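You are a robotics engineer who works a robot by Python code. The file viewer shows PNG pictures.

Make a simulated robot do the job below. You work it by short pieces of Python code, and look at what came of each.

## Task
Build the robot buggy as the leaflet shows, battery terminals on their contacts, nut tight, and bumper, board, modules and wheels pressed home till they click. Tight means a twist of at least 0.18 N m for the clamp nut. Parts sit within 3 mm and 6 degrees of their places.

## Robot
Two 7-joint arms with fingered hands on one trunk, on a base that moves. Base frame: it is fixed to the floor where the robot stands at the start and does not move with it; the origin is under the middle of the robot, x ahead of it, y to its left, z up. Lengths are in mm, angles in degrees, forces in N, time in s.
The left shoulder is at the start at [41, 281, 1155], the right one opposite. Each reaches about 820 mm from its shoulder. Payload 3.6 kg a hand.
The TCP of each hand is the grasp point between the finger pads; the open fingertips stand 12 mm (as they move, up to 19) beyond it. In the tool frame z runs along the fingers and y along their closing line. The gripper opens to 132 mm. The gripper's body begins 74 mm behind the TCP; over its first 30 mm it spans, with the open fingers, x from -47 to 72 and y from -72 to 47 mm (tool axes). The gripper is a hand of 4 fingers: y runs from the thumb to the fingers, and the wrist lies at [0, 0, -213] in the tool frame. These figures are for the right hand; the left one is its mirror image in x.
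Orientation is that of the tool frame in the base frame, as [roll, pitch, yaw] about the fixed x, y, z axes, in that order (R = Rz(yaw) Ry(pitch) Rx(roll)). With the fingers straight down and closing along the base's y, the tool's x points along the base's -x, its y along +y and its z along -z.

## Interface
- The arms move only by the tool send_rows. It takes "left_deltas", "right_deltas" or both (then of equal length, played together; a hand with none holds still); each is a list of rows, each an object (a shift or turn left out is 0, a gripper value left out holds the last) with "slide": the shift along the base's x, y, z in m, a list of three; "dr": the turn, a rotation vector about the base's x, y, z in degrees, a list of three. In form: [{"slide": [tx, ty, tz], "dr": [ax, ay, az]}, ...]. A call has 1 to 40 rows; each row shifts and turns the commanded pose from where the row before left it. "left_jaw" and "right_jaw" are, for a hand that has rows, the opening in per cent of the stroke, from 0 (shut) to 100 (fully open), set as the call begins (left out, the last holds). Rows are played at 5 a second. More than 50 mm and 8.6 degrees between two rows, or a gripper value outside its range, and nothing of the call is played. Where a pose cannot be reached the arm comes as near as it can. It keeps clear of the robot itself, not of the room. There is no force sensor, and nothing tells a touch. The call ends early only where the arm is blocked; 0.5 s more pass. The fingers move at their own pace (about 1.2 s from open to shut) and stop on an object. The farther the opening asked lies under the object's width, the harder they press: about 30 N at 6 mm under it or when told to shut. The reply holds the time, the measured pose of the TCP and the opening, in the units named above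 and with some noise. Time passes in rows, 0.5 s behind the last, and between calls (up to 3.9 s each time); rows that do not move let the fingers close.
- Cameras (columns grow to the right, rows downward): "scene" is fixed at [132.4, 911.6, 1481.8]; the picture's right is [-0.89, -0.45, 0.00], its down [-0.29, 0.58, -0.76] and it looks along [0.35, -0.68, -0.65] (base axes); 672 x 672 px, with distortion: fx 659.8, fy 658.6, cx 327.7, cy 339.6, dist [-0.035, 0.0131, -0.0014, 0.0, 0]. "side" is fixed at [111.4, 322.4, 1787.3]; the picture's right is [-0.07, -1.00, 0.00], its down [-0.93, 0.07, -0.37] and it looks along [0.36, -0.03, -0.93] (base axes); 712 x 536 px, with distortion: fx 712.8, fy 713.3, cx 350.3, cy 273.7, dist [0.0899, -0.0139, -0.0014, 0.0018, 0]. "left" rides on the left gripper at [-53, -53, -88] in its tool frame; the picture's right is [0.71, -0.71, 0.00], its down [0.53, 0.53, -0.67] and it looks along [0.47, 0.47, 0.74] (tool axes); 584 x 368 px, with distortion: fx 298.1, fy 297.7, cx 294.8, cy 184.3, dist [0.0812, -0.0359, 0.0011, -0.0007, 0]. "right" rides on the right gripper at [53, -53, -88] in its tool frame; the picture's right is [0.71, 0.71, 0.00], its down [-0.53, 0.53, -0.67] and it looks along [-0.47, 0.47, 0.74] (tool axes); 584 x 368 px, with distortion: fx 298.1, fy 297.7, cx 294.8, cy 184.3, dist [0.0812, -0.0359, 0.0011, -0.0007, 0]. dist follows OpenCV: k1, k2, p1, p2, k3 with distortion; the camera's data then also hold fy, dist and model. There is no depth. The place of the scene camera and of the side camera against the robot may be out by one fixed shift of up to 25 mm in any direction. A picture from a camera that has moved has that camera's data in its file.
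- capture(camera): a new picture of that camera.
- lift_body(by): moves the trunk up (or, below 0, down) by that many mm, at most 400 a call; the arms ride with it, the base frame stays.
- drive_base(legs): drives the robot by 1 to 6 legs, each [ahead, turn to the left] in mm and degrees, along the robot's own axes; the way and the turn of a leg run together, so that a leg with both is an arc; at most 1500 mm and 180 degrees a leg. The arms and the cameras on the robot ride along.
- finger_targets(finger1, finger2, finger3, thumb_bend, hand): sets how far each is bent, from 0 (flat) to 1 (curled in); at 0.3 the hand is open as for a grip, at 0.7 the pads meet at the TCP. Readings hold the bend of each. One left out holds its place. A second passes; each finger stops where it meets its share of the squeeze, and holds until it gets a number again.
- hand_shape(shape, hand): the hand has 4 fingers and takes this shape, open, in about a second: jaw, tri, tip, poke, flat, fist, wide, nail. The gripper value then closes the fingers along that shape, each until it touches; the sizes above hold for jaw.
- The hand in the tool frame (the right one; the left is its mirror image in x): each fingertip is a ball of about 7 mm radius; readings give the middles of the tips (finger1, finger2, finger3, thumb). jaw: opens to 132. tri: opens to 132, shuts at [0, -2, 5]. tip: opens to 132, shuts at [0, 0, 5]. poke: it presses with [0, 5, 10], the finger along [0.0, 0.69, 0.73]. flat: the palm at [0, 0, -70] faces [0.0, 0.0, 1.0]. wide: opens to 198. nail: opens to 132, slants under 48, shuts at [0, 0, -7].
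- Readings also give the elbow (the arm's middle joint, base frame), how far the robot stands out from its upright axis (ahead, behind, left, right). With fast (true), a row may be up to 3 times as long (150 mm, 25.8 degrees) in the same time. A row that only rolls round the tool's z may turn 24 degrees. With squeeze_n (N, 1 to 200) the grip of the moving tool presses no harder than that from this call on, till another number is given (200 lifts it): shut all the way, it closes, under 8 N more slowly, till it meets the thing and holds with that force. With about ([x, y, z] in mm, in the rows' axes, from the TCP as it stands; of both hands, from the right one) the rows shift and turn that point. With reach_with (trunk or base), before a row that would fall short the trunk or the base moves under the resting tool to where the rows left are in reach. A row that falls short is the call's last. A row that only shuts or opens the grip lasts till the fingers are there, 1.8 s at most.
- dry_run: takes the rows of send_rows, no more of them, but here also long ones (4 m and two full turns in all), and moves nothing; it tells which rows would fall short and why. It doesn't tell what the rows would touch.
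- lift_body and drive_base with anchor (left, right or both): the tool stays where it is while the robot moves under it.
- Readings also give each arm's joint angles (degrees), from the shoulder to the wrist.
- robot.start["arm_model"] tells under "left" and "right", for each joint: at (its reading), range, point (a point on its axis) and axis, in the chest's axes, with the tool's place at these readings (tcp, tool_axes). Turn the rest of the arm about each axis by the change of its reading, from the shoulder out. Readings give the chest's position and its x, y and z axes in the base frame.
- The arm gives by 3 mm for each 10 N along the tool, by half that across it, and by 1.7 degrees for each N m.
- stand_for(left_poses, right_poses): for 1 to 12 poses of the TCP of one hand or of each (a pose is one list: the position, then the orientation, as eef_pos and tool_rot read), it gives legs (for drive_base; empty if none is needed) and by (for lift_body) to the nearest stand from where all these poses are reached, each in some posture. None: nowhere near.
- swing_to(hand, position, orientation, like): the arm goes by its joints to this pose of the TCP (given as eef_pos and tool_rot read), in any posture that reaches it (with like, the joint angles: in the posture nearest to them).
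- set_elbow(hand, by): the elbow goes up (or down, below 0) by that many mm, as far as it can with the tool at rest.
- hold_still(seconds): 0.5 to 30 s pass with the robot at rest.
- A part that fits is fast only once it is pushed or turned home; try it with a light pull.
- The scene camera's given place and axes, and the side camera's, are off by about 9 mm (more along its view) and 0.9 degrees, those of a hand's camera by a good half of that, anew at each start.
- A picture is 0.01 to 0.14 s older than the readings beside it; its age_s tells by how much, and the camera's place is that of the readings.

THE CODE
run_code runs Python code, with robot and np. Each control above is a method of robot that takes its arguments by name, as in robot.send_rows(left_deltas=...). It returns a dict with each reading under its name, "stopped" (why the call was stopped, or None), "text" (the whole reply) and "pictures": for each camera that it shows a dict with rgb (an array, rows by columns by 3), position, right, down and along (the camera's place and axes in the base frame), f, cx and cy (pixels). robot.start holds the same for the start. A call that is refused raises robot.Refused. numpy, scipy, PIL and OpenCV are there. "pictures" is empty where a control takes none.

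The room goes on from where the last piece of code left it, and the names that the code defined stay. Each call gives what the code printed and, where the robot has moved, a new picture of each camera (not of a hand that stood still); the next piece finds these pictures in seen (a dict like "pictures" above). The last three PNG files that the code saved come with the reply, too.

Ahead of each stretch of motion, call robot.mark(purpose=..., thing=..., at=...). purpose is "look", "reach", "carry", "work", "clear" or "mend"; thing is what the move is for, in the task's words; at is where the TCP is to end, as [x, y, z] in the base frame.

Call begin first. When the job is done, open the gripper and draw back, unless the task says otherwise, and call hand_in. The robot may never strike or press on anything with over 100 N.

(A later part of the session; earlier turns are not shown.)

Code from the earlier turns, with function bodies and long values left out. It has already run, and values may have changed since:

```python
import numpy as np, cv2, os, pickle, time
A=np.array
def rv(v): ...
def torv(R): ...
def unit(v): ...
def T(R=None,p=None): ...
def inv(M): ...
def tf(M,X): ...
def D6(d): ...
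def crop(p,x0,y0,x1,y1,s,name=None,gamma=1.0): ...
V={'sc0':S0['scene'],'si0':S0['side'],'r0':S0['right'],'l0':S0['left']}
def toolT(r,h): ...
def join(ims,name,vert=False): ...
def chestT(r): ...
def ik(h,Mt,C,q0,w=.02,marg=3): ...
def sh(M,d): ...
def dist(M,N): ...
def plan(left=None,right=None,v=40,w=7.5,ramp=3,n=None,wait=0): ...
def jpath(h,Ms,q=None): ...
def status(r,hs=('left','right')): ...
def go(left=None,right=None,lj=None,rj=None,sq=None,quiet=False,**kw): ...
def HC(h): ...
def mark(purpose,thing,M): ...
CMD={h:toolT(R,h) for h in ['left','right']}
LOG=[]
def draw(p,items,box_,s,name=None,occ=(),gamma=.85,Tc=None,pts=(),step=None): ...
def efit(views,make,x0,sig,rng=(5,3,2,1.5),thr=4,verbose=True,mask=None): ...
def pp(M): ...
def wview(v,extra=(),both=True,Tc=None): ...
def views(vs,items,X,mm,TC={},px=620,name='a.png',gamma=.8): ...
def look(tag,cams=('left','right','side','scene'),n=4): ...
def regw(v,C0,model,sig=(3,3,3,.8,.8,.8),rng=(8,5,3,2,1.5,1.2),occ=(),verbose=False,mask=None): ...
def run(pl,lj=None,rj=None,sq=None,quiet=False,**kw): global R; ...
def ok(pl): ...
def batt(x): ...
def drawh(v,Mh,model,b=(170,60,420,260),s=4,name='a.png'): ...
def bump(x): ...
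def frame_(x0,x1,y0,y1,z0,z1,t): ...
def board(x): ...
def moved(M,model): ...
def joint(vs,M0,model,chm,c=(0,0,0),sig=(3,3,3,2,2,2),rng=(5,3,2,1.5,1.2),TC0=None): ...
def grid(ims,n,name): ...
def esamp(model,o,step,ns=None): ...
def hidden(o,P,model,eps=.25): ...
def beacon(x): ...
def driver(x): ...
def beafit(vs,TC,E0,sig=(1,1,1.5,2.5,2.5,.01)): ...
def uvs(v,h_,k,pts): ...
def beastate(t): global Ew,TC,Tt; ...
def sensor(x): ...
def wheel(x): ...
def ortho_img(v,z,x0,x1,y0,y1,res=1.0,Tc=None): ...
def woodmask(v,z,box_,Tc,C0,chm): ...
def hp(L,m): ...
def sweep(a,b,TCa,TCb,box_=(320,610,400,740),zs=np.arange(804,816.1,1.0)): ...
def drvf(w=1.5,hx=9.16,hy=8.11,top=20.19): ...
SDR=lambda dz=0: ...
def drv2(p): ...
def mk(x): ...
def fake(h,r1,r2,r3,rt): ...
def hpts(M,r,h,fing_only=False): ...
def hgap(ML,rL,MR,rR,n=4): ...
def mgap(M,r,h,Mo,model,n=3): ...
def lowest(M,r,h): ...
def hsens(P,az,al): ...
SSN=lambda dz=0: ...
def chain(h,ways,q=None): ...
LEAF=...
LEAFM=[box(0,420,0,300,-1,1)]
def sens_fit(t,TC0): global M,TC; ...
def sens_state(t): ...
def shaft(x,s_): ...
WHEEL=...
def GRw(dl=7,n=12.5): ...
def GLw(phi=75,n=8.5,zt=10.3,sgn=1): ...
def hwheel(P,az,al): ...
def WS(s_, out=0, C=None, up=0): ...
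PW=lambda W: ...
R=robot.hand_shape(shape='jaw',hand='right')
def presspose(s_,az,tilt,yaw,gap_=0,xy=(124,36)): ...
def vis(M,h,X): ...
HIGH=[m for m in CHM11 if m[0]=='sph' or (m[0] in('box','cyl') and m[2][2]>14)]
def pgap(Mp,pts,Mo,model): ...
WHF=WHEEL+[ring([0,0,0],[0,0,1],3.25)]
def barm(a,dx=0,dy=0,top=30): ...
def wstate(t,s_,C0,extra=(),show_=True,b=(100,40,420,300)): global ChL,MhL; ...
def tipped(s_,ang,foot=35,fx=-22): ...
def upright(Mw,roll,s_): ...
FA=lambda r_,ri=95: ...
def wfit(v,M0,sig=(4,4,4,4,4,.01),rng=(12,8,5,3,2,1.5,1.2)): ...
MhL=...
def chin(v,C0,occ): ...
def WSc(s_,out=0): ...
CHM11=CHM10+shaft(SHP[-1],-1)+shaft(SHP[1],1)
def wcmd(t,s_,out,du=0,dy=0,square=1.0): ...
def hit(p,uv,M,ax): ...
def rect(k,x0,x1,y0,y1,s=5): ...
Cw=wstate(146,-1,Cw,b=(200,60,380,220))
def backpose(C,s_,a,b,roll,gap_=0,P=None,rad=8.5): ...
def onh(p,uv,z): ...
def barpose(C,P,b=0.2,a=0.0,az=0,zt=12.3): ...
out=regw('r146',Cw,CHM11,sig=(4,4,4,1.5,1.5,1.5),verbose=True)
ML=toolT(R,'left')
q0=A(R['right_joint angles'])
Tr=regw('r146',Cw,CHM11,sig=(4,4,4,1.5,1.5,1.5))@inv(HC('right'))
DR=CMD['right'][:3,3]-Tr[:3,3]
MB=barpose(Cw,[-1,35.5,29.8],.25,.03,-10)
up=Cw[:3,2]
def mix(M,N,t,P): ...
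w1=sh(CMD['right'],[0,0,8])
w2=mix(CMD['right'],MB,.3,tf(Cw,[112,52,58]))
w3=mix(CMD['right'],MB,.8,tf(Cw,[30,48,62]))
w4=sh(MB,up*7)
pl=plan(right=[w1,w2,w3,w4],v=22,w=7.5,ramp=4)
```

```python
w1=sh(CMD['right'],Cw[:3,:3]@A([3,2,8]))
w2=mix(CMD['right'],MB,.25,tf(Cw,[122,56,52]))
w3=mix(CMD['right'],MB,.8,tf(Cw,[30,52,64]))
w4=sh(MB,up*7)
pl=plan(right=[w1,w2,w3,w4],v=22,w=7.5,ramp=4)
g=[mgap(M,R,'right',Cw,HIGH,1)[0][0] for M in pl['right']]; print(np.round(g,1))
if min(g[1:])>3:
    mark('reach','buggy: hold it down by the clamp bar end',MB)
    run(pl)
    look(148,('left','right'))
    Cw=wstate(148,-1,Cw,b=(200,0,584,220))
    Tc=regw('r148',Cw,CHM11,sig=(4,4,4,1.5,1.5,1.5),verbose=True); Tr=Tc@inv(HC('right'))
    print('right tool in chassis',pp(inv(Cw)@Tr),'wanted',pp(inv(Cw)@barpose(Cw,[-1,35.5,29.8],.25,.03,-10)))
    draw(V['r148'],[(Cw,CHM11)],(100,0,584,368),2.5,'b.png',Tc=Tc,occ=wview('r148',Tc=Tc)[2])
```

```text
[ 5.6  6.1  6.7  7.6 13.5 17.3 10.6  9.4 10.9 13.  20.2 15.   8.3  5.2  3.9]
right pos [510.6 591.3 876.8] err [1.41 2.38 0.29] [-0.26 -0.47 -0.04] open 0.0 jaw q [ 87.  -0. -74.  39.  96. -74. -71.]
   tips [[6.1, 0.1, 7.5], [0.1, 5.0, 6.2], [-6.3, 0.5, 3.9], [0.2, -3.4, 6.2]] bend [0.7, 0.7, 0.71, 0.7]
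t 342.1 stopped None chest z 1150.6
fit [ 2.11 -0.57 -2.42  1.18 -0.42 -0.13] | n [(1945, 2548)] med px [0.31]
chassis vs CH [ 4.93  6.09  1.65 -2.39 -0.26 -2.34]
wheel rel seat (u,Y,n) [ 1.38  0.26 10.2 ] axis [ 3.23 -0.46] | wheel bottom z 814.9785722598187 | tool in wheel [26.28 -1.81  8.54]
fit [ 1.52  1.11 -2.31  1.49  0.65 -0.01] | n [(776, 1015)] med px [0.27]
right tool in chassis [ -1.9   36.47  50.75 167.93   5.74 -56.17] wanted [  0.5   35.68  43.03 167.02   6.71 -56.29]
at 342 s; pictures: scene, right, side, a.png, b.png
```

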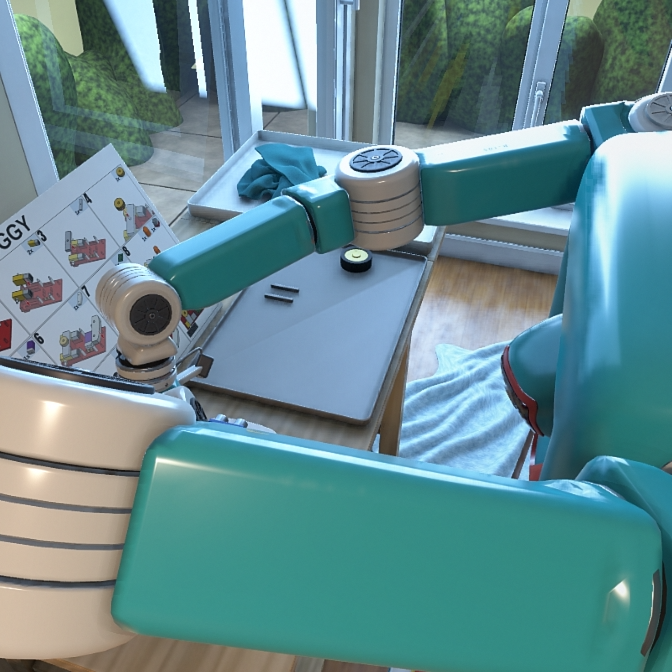

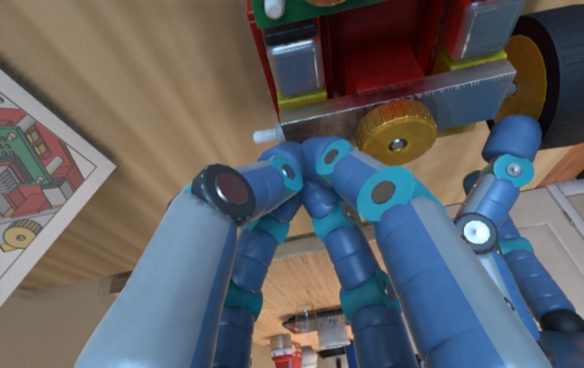

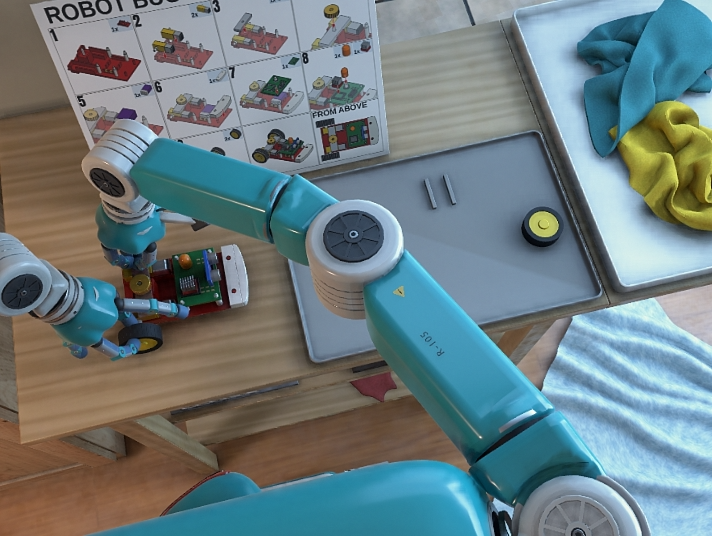

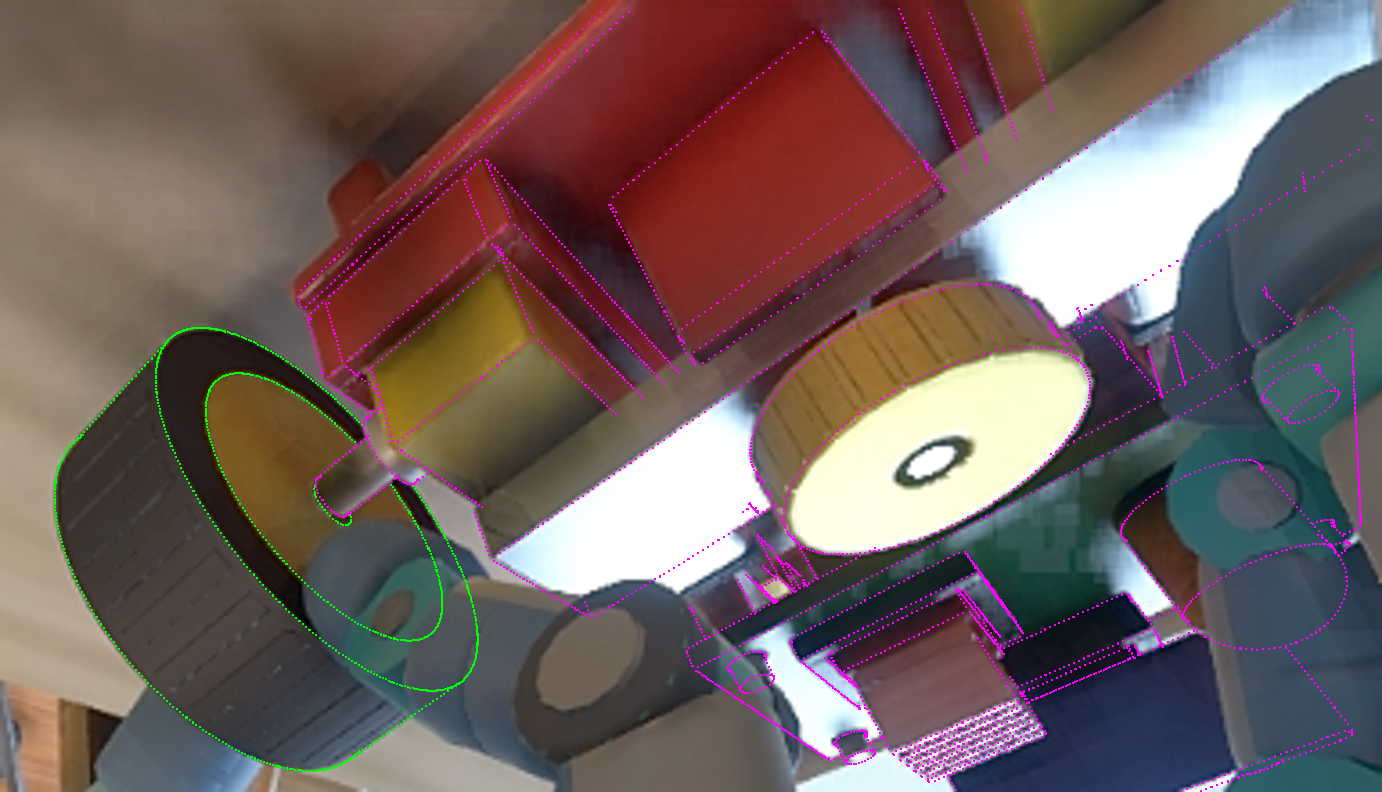

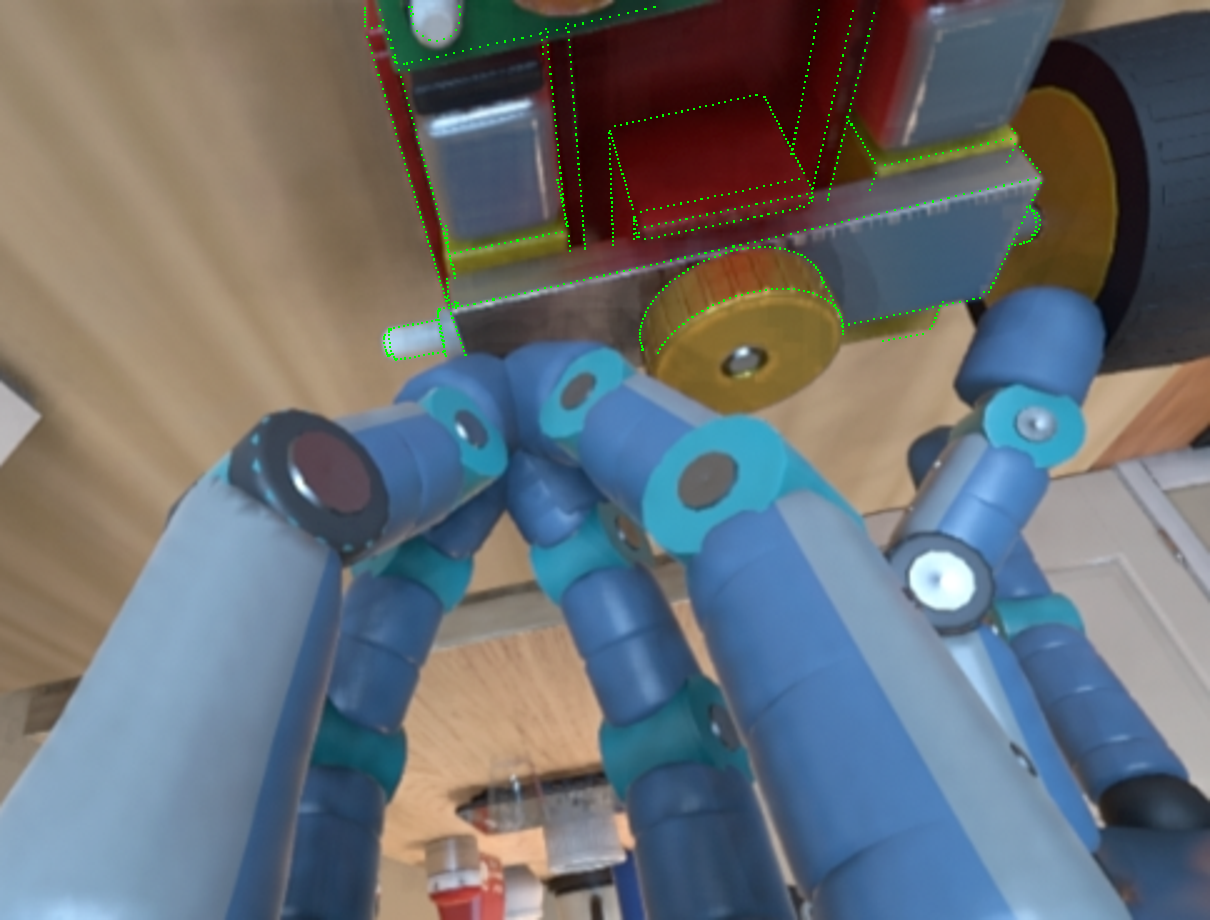

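```python
look(148,('left','right'),n=16)
a=crop(V['l148'],260,105,320,150,12,None,.55); b=crop(V['l146'],260,105,320,150,12,None,.55)
join([a,b],'a.png')
a=crop(V['r148'],485,65,545,110,12,None,.55); b=crop(V['r148'],240,112,300,157,12,None,1.2)
join([a,b],'b.png')
```

```text
at 342 s; pictures: a.png, b.png
```

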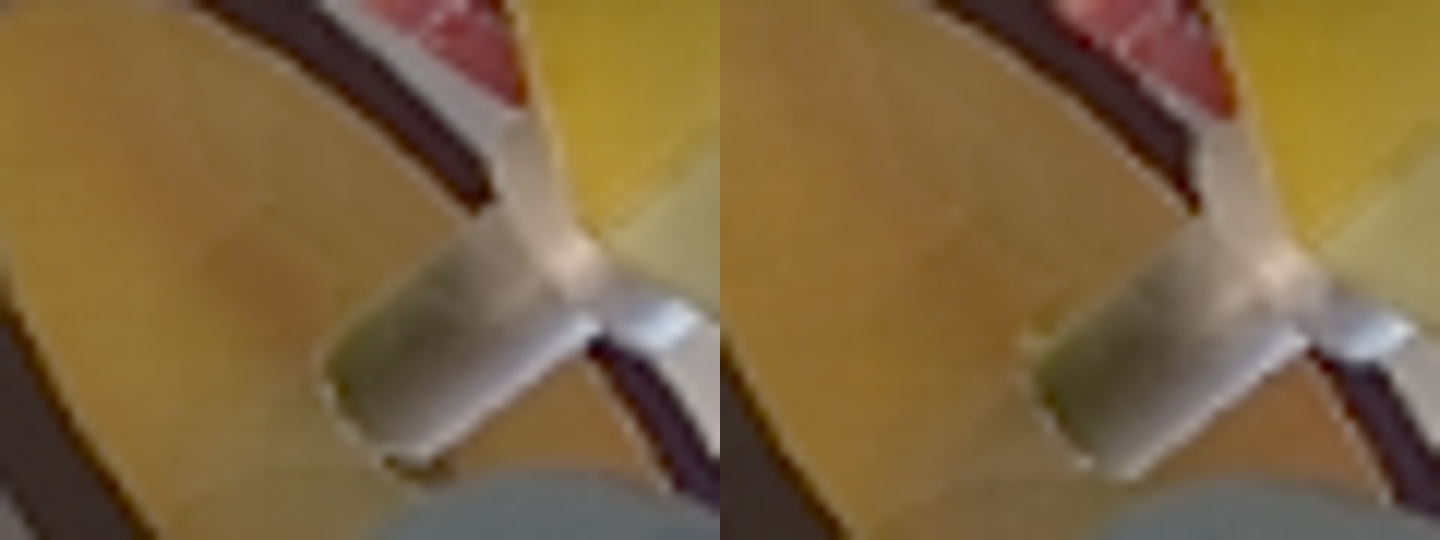

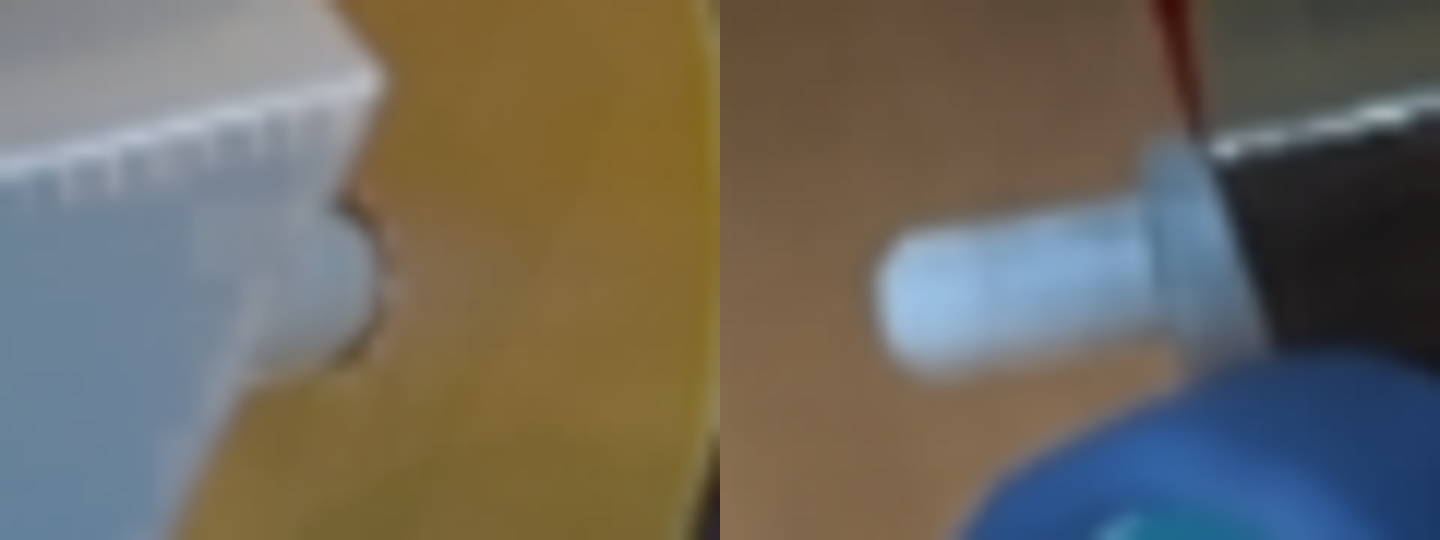

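```python
MB=barpose(Cw,[-1,37,29.8],.25,.03,-10)
MBc=sh(CMD['right'],MB[:3,3]-Tr[:3,3])
up=Cw[:3,2]
pl=plan(right=[sh(MBc,up*1.5),sh(MBc,-up*4)],v=3,ramp=2,wait=1)
print(len(pl['right']))
mark('work','buggy: hold it down by the clamp bar end',MBc)
run(pl)
def both(t,s_,C0,bl=(200,0,584,220),br=(100,0,584,368),hr=True):
    global Cw,Tr
    look(t,('left','right'),n=8)
    Cw=wstate(t,s_,C0,b=bl)
    if hr:
        Tc=regw('r%d'%t,Cw,CHM11,sig=(4,4,4,1.5,1.5,1.5),verbose=True); Tr=Tc@inv(HC('right'))
        print('right tool in chassis',pp(inv(Cw)@Tr))
        draw(V['r%d'%t],[(Cw,CHM11)],br,2.5,'b.png',Tc=Tc,occ=wview('r%d'%t,Tc=Tc)[2])
both(149,-1,Cw,br=(200,0,584,220))
```

```text
8
right pos [512.6 589.1 870.8] err [2.85 2.58 6.02] [-0.04 -0.41 -0.23] open 0.0 jaw q [ 86.  -0. -74.  39.  95. -74. -71.]
   tips [[4.9, -0.7, 5.8], [0.1, 5.0, 6.2], [-6.3, 0.5, 3.9], [0.7, -5.0, 5.9]] bend [0.7, 0.7, 0.71, 0.7]
t 343.5 stopped None chest z 1152.5
fit [-1.09  1.66  0.21  0.1  -0.13  0.05] | n [(1949, 2576)] med px [0.32]
chassis vs CH [ 3.92  7.84  1.86 -2.29 -0.39 -2.28]
wheel rel seat (u,Y,n) [ 1.47 -0.12 10.68] axis [ 3.33 -0.4 ] | wheel bottom z 815.1716831220375 | tool in wheel [26.28 -1.62  8.6 ]
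fit [ 0.25 -0.18 -0.34  0.25  0.29  0.06] | n [(745, 1005)] med px [0.27]
right tool in chassis [  1.63  37.27  44.29 166.47   6.31 -56.48]
at 344 s; pictures: scene, right, side, a.png, b.png
```

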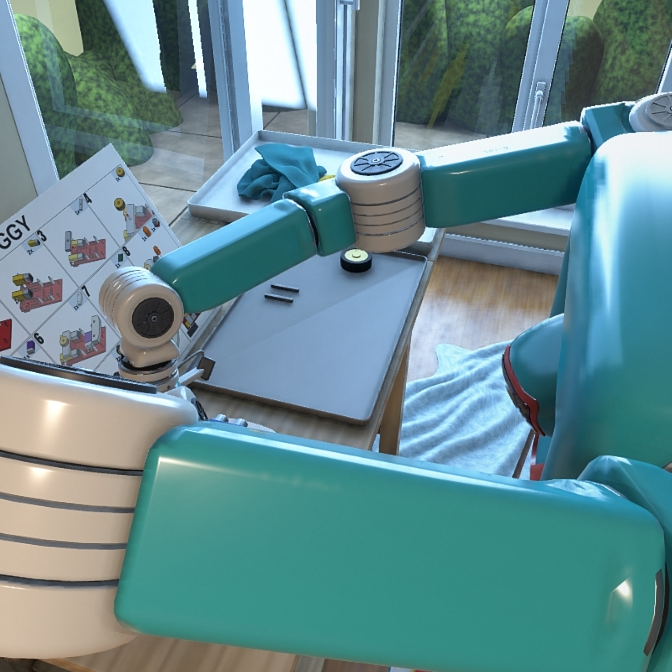

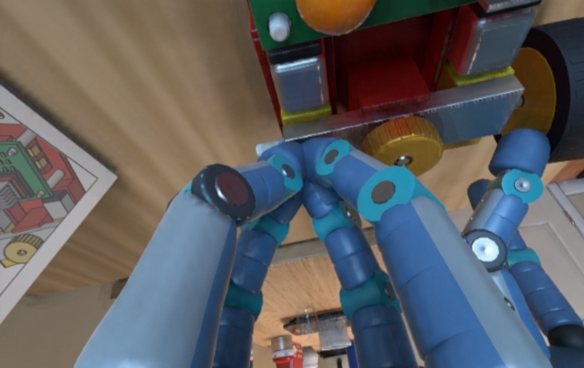

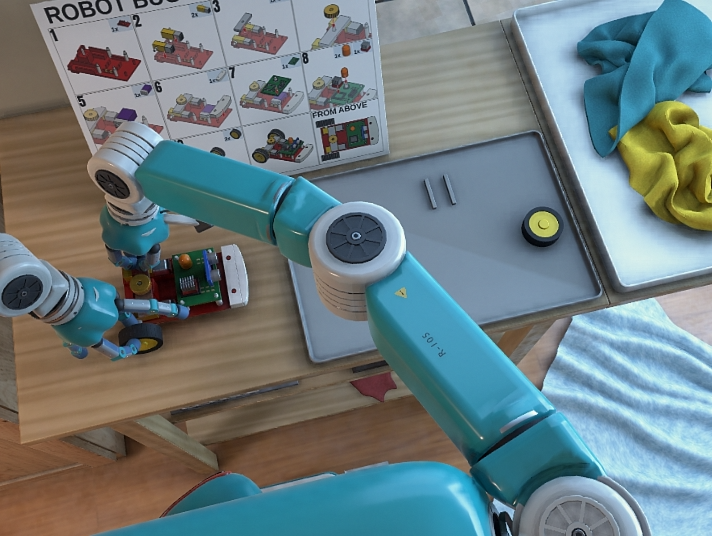

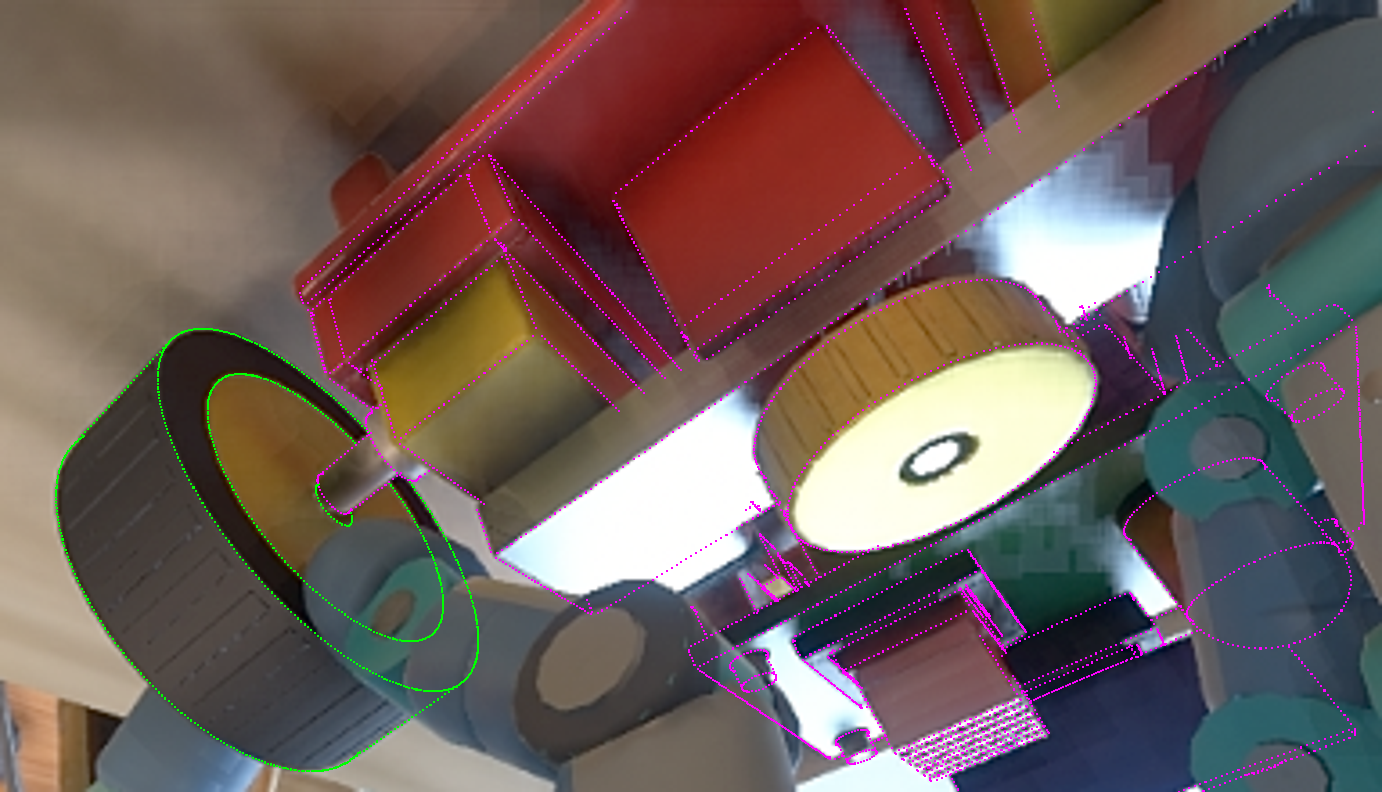

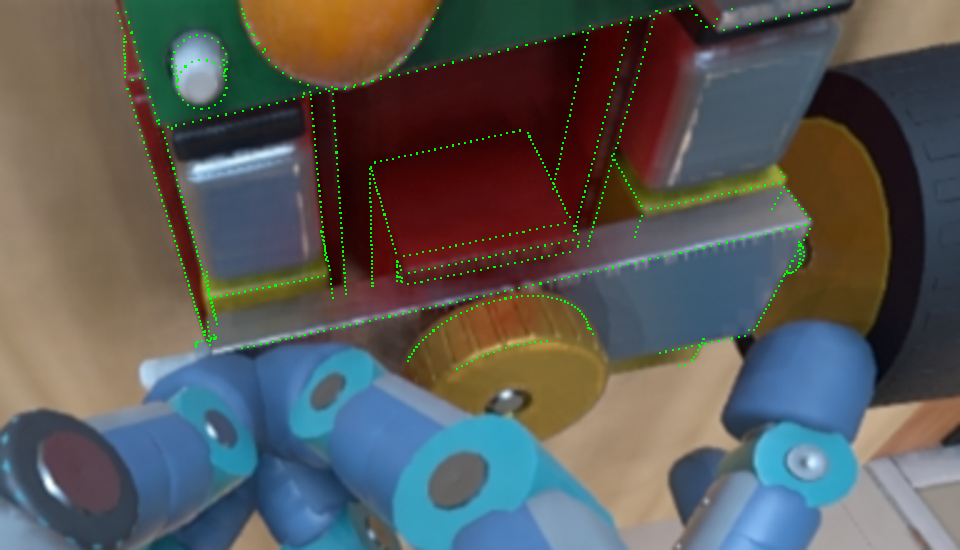

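```python
def wboth(t,s_,show_=True,extra=()):
    vs=['l%d'%t,'r%d'%t]
    TC={v:regw(v,Cw,CHM11+list(extra),sig=(4,4,4,1.5,1.5,1.5),rng=(4,2.5,1.5,1.2),occ=[(Cw@inv(ChL)@MhL,WHEEL)]) for v in vs}
    M0=TC[vs[0]]@inv(HC('left'))@MhL
    x=efit([wview(v,[(Cw,CHM11)],Tc=TC[v]) for v in vs],lambda x:(M0@D6(x),WHF[:4]),np.zeros(6),(2,2,2,3,3,.01),rng=(3,2,1.5,1.2))
    M=M0@D6(x); rel=inv(Cw@WSc(s_))@M
    print('both: rel',rel[:3,3].round(2),'axis',np.degrees(rel[:2,2]).round(2))
    if show_: views(vs,[(M,WHF),(Cw,CHM11)],M[:3,3],36,TC,gamma=.6,px=750)
    return M,TC
M,TC=wboth(149,-1)
```

```text
fit [-1.18 -0.39  0.6   0.   -0.31 -0.  ] | n [(357, 359), (149, 150)] med px [0.33, 0.43]
both: rel [ 0.45 -0.89 11.34] axis [ 3.   -0.51]
at 344 s; pictures: a.png
```

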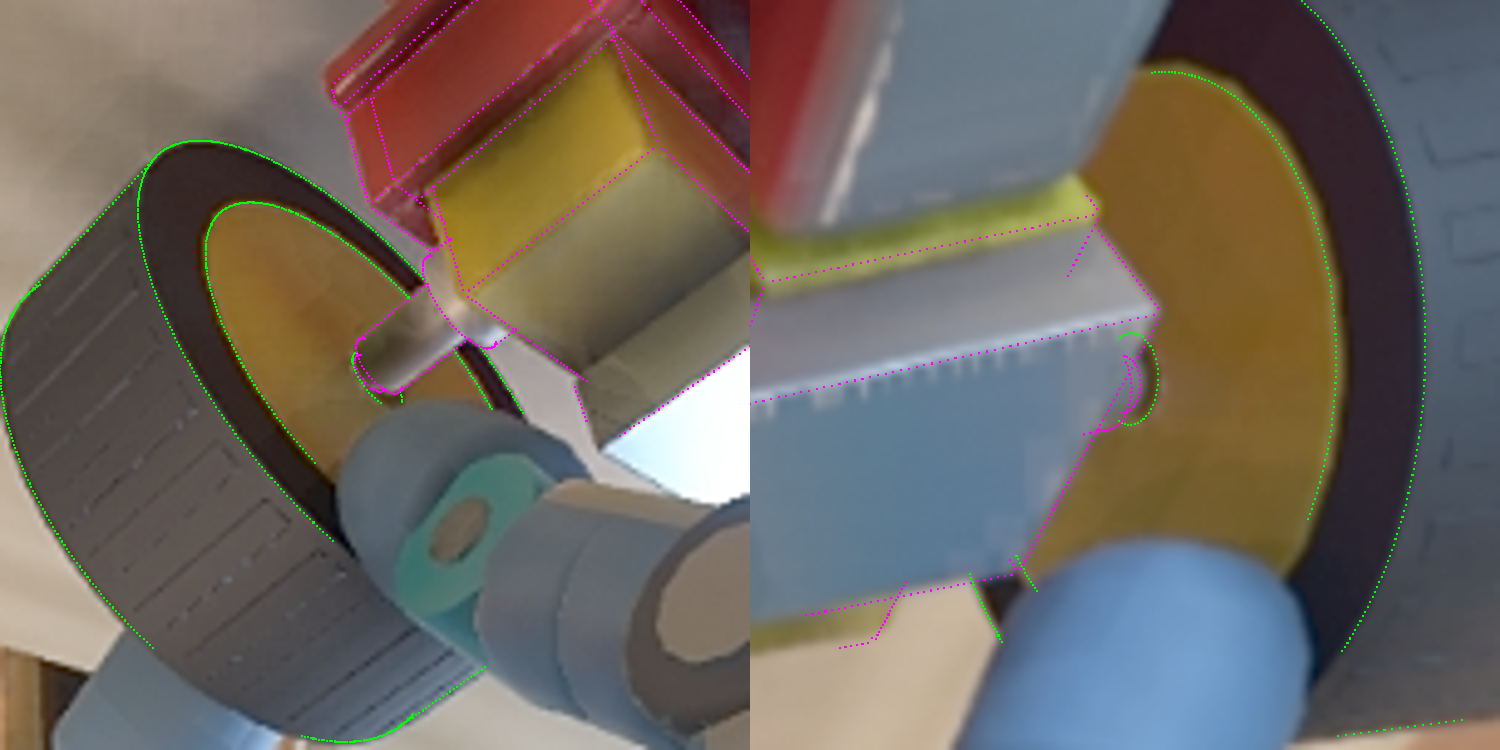

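```python
N=9; Ms=[CMD['left']]
for i in range(1,N+1):
    f=min(1,i/6)
    Ms.append(wcmd(149,-1,10.68-6*min(1,(i+.5)/N),1.47-0.8*f,-0.12*(1-f),1.3*f))
pl={'left':Ms+[Ms[-1]]}
print(pp(Ms[0]),pp(Ms[1]),pp(Ms[-1]))
mark('work','near wheel onto its shaft',Ms[-1])
run(pl)
both(150,-1,Cw,br=(200,0,584,220)); status(R,('right',))
```

```text
[407.07 592.45 867.43 174.18 -17.93 -78.75] [407.72 592.59 867.18 174.94 -17.96 -79.07] [411.04 593.28 865.86 178.74 -18.04 -80.67]
left pos [409.8 595.2 865.6] err [-1.24  1.92 -0.26] [0.23 0.07 0.06] open 14.3 tip q [ 110.   44. -129.  111.  -62.   24.   60.]
   tips [[-75.0, -0.4, 4.1], [-0.3, 14.0, 5.0], [75.0, 0.4, 4.0], [1.0, -11.9, 4.9]] bend [0.28, 0.66, 0.28, 0.66]
t 346.4 stopped None chest z 1152.4
fit [ 0.9  -0.28 -1.04  0.54 -0.02 -0.03] | n [(1810, 2446)] med px [0.29]
chassis vs CH [ 4.86  7.68  1.17 -1.74 -0.42 -2.32]
wheel rel seat (u,Y,n) [0.67 0.42 4.47] axis [0.19 0.43] | wheel bottom z 812.29892915013 | tool in wheel [26.26 -1.86  8.67]
fit [ 0.32  0.51 -0.2  -0.78  0.38  0.12] | n [(759, 1032)] med px [0.3]
right tool in chassis [  1.78  37.3   45.38 165.45   6.59 -56.57]
right pos [512.4 589.2 870.8] err [2.65 2.68 6.02] [-0.04 -0.41 -0.23] open 0.0 jaw q [ 86.  -0. -74.  39.  95. -74. -71.]
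   tips [[4.9, -0.7, 5.8], [0.1, 5.0, 6.2], [-6.3, 0.5, 3.9], [0.7, -5.0, 5.9]] bend [0.7, 0.7, 0.71, 0.7]
t 346.4 stopped None chest z 1152.4
at 346 s; pictures: scene, left, side, a.png, b.png
```

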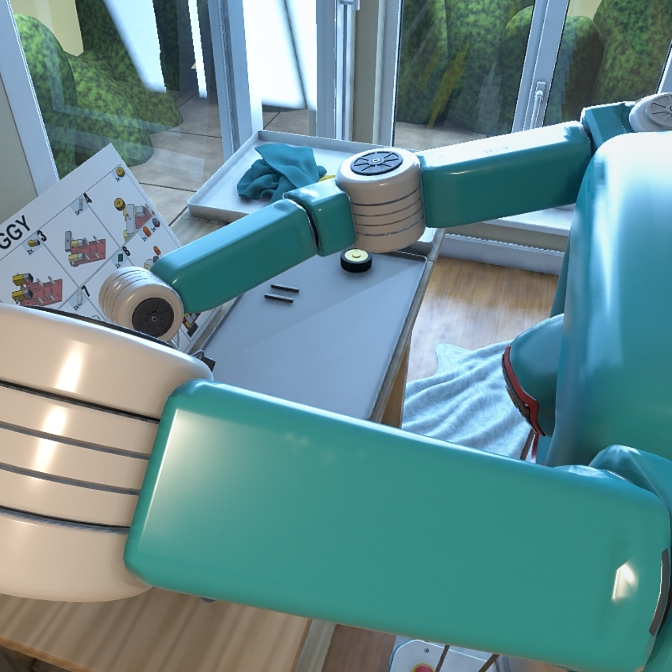

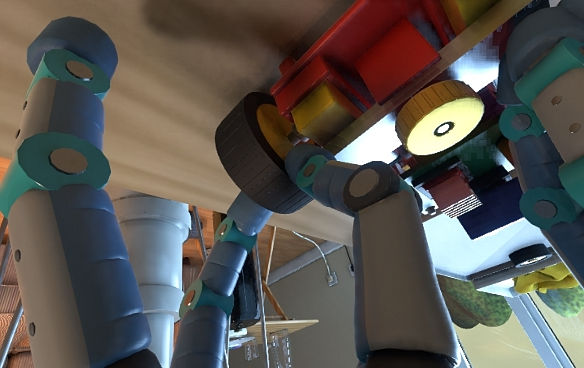

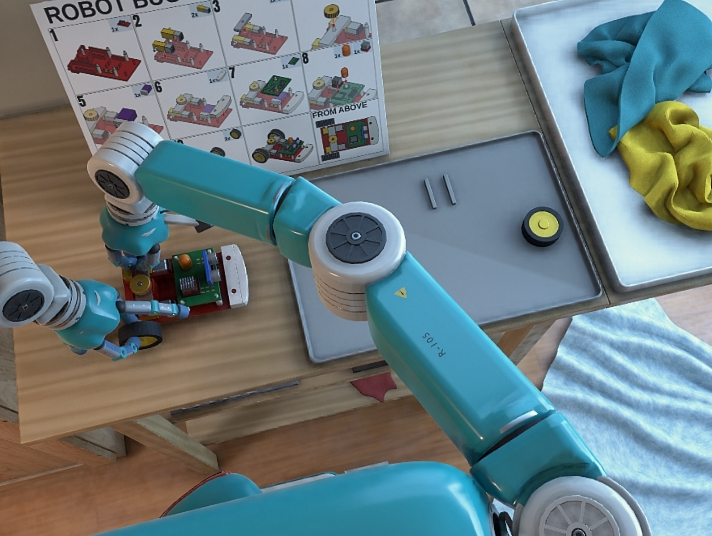

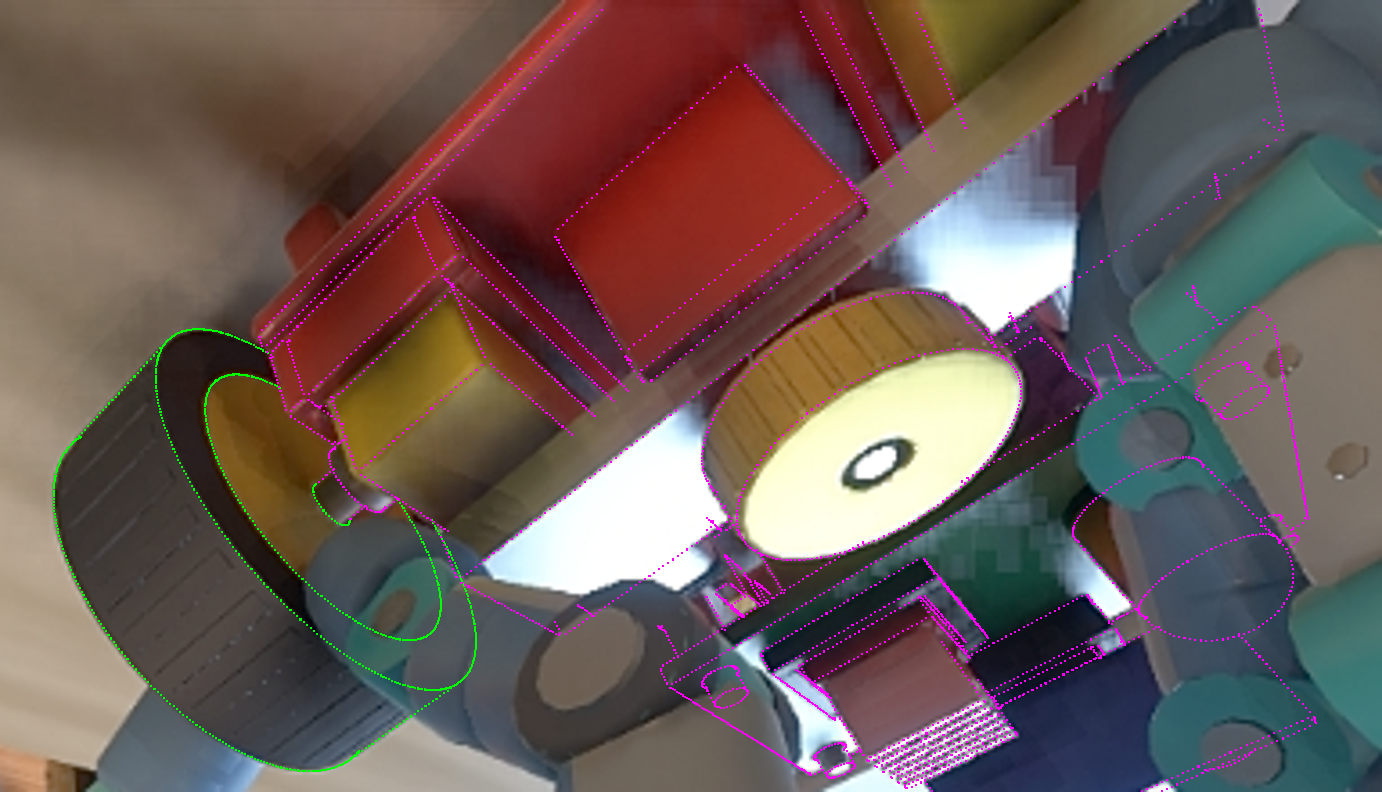

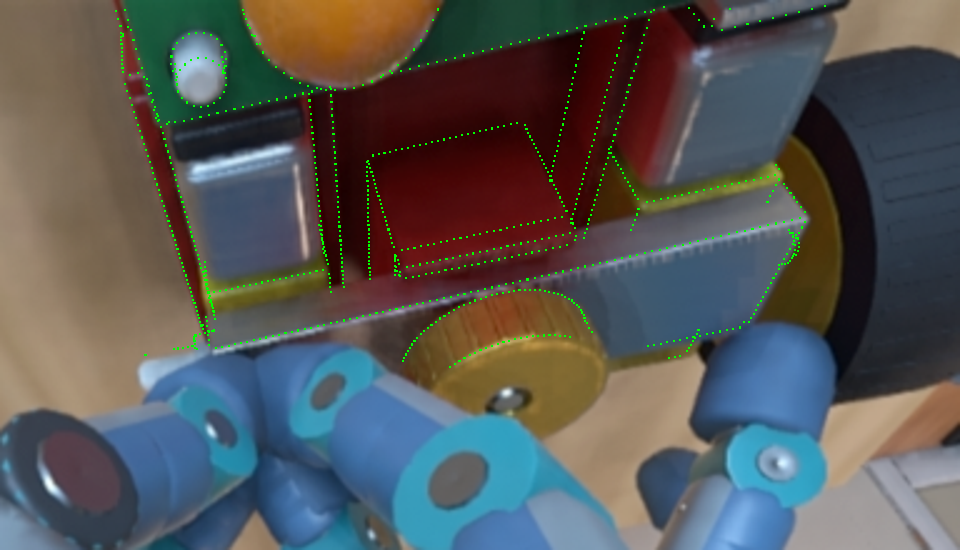

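```python
Tl=Cw@inv(ChL)      # left tool, as seen
print('tool in chassis',pp(inv(Cw)@Tl))
tips=A(R['left_fingertips']); print(tf(inv(ChL),tips).round(1))
axp=tf(Cw,[-14.5,-50,11]); ay=Cw[:3,1]
def swing(M,dh,dp,axp,ay,Ptip):
    """hand turns dh about the axle; the pinch point a further dp (top toward the rear)"""
    Rh=rv(-ay*dh); M1=T(Rh,axp-Rh@axp)@M
    p=tf(M1,Ptip); Rp=rv(-ay*dp); return sh(M1,axp+Rp@(p-axp)-p)
for dh,dp in((0,0),(6,0),(6,6),(8,8),(8,12)):
    M=sh(swing(Tl,dh,dp,axp,ay,[0,0,5]),ay*4.5)
    print(dh,dp,tf(inv(Cw),tf(M,tips[3])).round(1),mgap(M,R,'left',Cw,HIGH,3),lowest(M,R,'left'),hgap(M,R,Tr,R,1))
```

```text
tool in chassis [ -20.91  -59.95   37.31 -179.49  -17.43    0.9 ]
[[-91.2 -60.6  10.9]
 [-19.4 -73.9  32.3]
 [ 51.8 -59.2  56. ]
 [-18.7 -48.   33. ]]
0 0 [-18.7 -43.5  33. ] [(0.4, 'th0', [-19.0, -43.0, 33.0]), (3.3, 'th0', [-19.0, -43.0, 33.0]), (17.3, 'th1', [-25.0, -29.0, 51.0])] (830.4, 'f10') [('Lth-Rf2', 14.8)]
6 0 [-21.  -43.5  32.5] [(2.4, 'th0', [-21.0, -43.0, 32.0]), (2.7, 'th0', [-21.0, -43.0, 32.0]), (19.3, 'th1', [-26.0, -32.0, 45.0])] (822.4, 'f10') [('Lth-Rf2', 17.6)]
6 6 [-23.1 -43.5  31.6] [(1.9, 'th0', [-23.0, -43.0, 32.0]), (4.3, 'th0', [-23.0, -43.0, 32.0]), (20.6, 'th1', [-29.0, -32.0, 44.0])] (821.5, 'f10') [('Lth-Rf2', 18.8)]
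8 8 [-24.5 -43.5  30.9] [(1.3, 'th0', [-25.0, -43.0, 31.0]), (5.6, 'th0', [-25.0, -43.0, 31.0]), (21.8, 'th1', [-30.0, -32.0, 43.0])] (818.5, 'f10') [('Lth-Rf2', 20.5)]
8 12 [-25.9 -43.5  30.1] [(0.5, 'th0', [-26.0, -43.0, 30.0]), (6.9, 'th0', [-26.0, -43.0, 30.0]), (22.4, 'th1', [-32.0, -32.0, 42.0])] (817.7, 'f10') [('Lth-Rf2', 21.4)]
at 346 s; pictures: none, as the robot has not moved
```

```python
def wpath(t,s_,outs,du,dy,dh,dp,tilt):
    """left commands along the shaft; fractions of swing and outward tilt grow with the rows"""
    axp=tf(Cw,[-14.5,s_*47,11]); ay=Cw[:3,1]; ax=Cw[:3,0]; Ms=[]
    for o,f,g in outs:
        M=wcmd(t,s_,o,du,dy,1.0)
        M=swing(M,dh*f,dp*f,axp,ay,[0,0,5])
        Rt=rv(-s_*ax*tilt*g); c=tf(Cw,[-14.5,s_*(46.8+max(o,0)),11]); M=T(Rt,c-Rt@c)@M
        Ms.append(M)
    return Ms
outs=[(4.2,.3,0),(3.5,.7,0),(2.5,1,.1),(1.5,1,.2),(.5,1,.4),(-.5,1,.6),(-1.5,1,.8),(-2.5,1,.9),(-3.3,1,1),(-3.5,1,1),(-3.5,1,1)]
Ms=wpath(150,-1,outs,0.9,0.4,5,1,1.5)
for M in [CMD['left']]+Ms[::3]: print(pp(inv(Cw)@M))
pl={'left':[CMD['left']]+Ms}; ok(pl)
mark('work','near wheel: press home',Ms[-1])
run(pl)
both(151,-1,Cw,br=(200,0,584,220)); status(R,('right',))
```

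```text
[ -19.14  -60.37   37.52 -179.42  -17.66    0.87]
[ -19.88  -60.23   37.57 -179.26  -19.16    1.25]
[ -21.81  -57.66   37.07 -179.02  -22.66    1.16]
[ -21.87  -55.07   36.95 -178.04  -22.68    0.78]
[ -21.91  -53.21   36.96 -177.72  -22.68    0.66]
DRY: ['every row is in reach']
left pos [414.1 598.3 865.6] err [-3.63  1.3   0.54] [0.11 0.38 0.06] open 14.3 tip q [ 107.   48. -127.  111.  -62.   21.   57.]
   tips [[-75.0, -0.4, 4.1], [-0.3, 14.0, 5.0], [75.0, 0.4, 4.0], [1.0, -11.9, 4.9]] bend [0.28, 0.66, 0.28, 0.66]
t 348.7 stopped None chest z 1152.4
fit [-0.9  -0.68  0.33  0.1  -0.07 -0.05] | n [(1659, 2226)] med px [0.32]
chassis vs CH [ 3.99  7.08  1.58 -1.64 -0.49 -2.37]
wheel rel seat (u,Y,n) [0.6  0.66 0.69] axis [0.78 0.52] | wheel bottom z 812.4976962728651 | tool in wheel [26.29 -2.32  8.46]
fit [ 1.35  0.26 -0.54  0.16  0.24  0.13] | n [(740, 1014)] med px [0.31]
right tool in chassis [  1.84  37.36  44.45 165.99   5.89 -56.53]
right pos [512.5 589.2 870.8] err [2.75 2.68 6.02] [ 0.02 -0.48 -0.23] open 0.0 jaw q [ 86.  -0. -74.  39.  95. -74. -71.]
   tips [[4.9, -0.7, 5.8], [0.1, 5.0, 6.2], [-6.3, 0.5, 3.9], [0.7, -5.0, 5.9]] bend [0.7, 0.7, 0.71, 0.7]
t 348.7 stopped None chest z 1152.4
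at 349 s; pictures: scene, left, side, a.png, b.png
```

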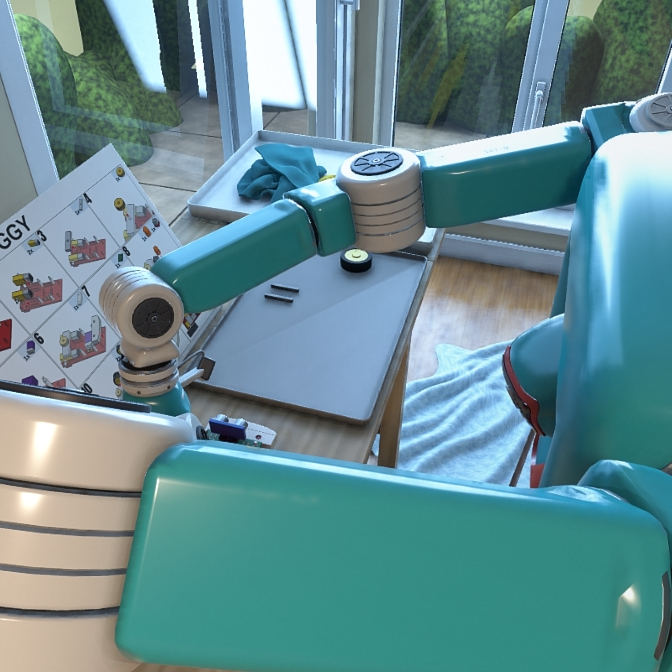

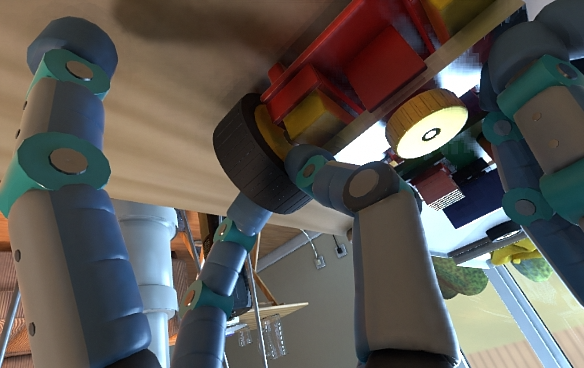

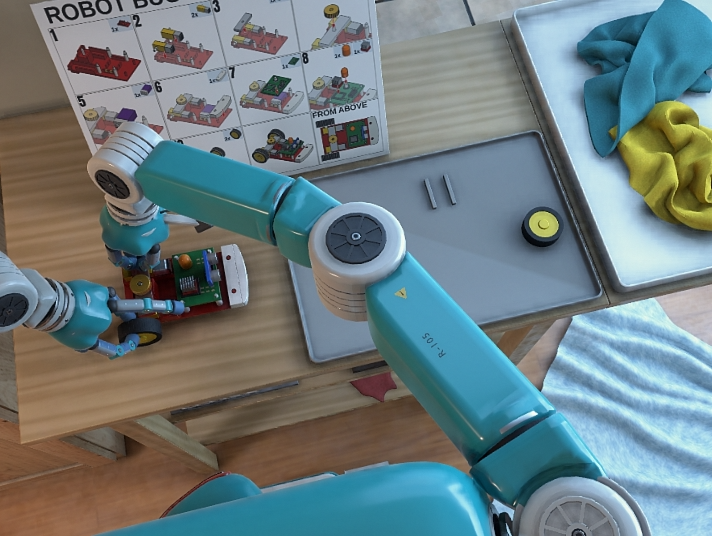

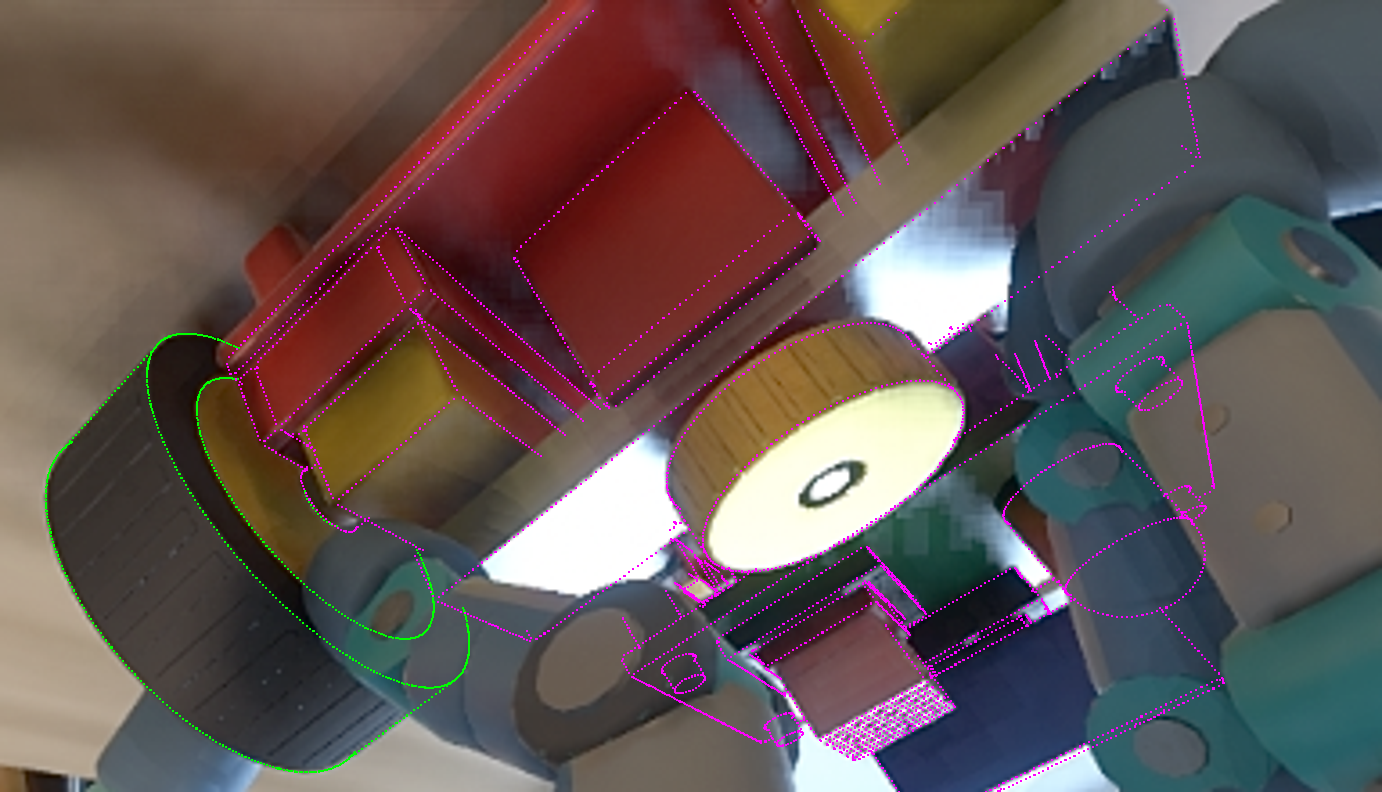

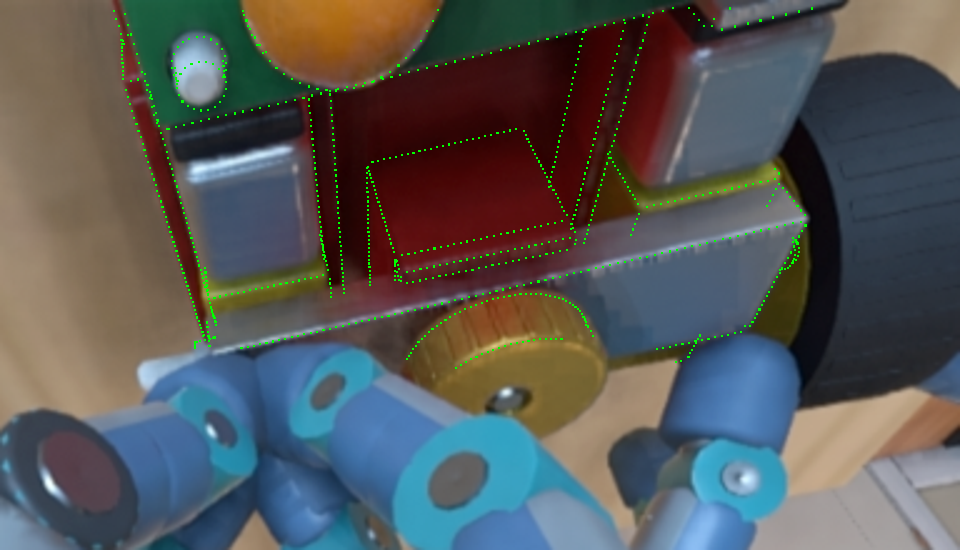

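```python
PRESS0=CMD['left'].copy()
ay=Cw[:3,1]; ax=Cw[:3,0]; c=tf(Cw,[-14.5,-47,11]); Rt=rv(ax*1.0)
M=sh(T(Rt,c-Rt@c)@CMD['left'],ay*2.6)
mark('work','near wheel: press home',M)
go(left=M,n=4,ramp=1.5,wait=2)
both(152,-1,Cw,br=(200,0,584,220)); status(R,('right',))
join([crop(V['l%d'%t],255,100,325,160,9,None,.5) for t in (151,152)],'b.png')
```

```text
left pos [416.1 597.9 864.9] err [-3.76  0.61  0.  ] [ 0.31  0.58 -0.29] open 14.1 tip q [ 108.   47. -128.  112.  -63.   20.   58.]
   tips [[-75.0, -0.4, 4.1], [-0.3, 14.0, 5.0], [75.0, 0.4, 4.0], [1.0, -11.9, 4.9]] bend [0.28, 0.66, 0.28, 0.66]
t 350.0 stopped None chest z 1152.4
fit [ 0.49  3.02 -0.57  0.07  0.14  0.09] | n [(1658, 2223)] med px [0.31]
chassis vs CH [ 4.5  10.09  0.96 -1.57 -0.35 -2.28]
wheel rel seat (u,Y,n) [0.56 0.93 0.21] axis [0.49 1.3 ] | wheel bottom z 811.737015226093 | tool in wheel [26.44 -2.33  8.28]
fit [-1.1   0.37  0.82 -0.91  0.97 -0.28] | n [(752, 1019)] med px [0.35]
right tool in chassis [  1.63  36.75  45.09 165.71   7.05 -56.26]
right pos [512.4 588.8 869.3] err [2.65 2.28 4.52] [ 0.02 -0.48 -0.23] open 0.0 jaw q [ 86.  -0. -74.  39.  95. -74. -71.]
   tips [[4.9, -0.7, 5.8], [0.1, 5.0, 6.2], [-6.3, 0.5, 3.9], [0.7, -5.0, 5.9]] bend [0.7, 0.7, 0.71, 0.7]
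t 350.0 stopped None chest z 1152.4
at 350 s; pictures: scene, side, a.png, b.png
```

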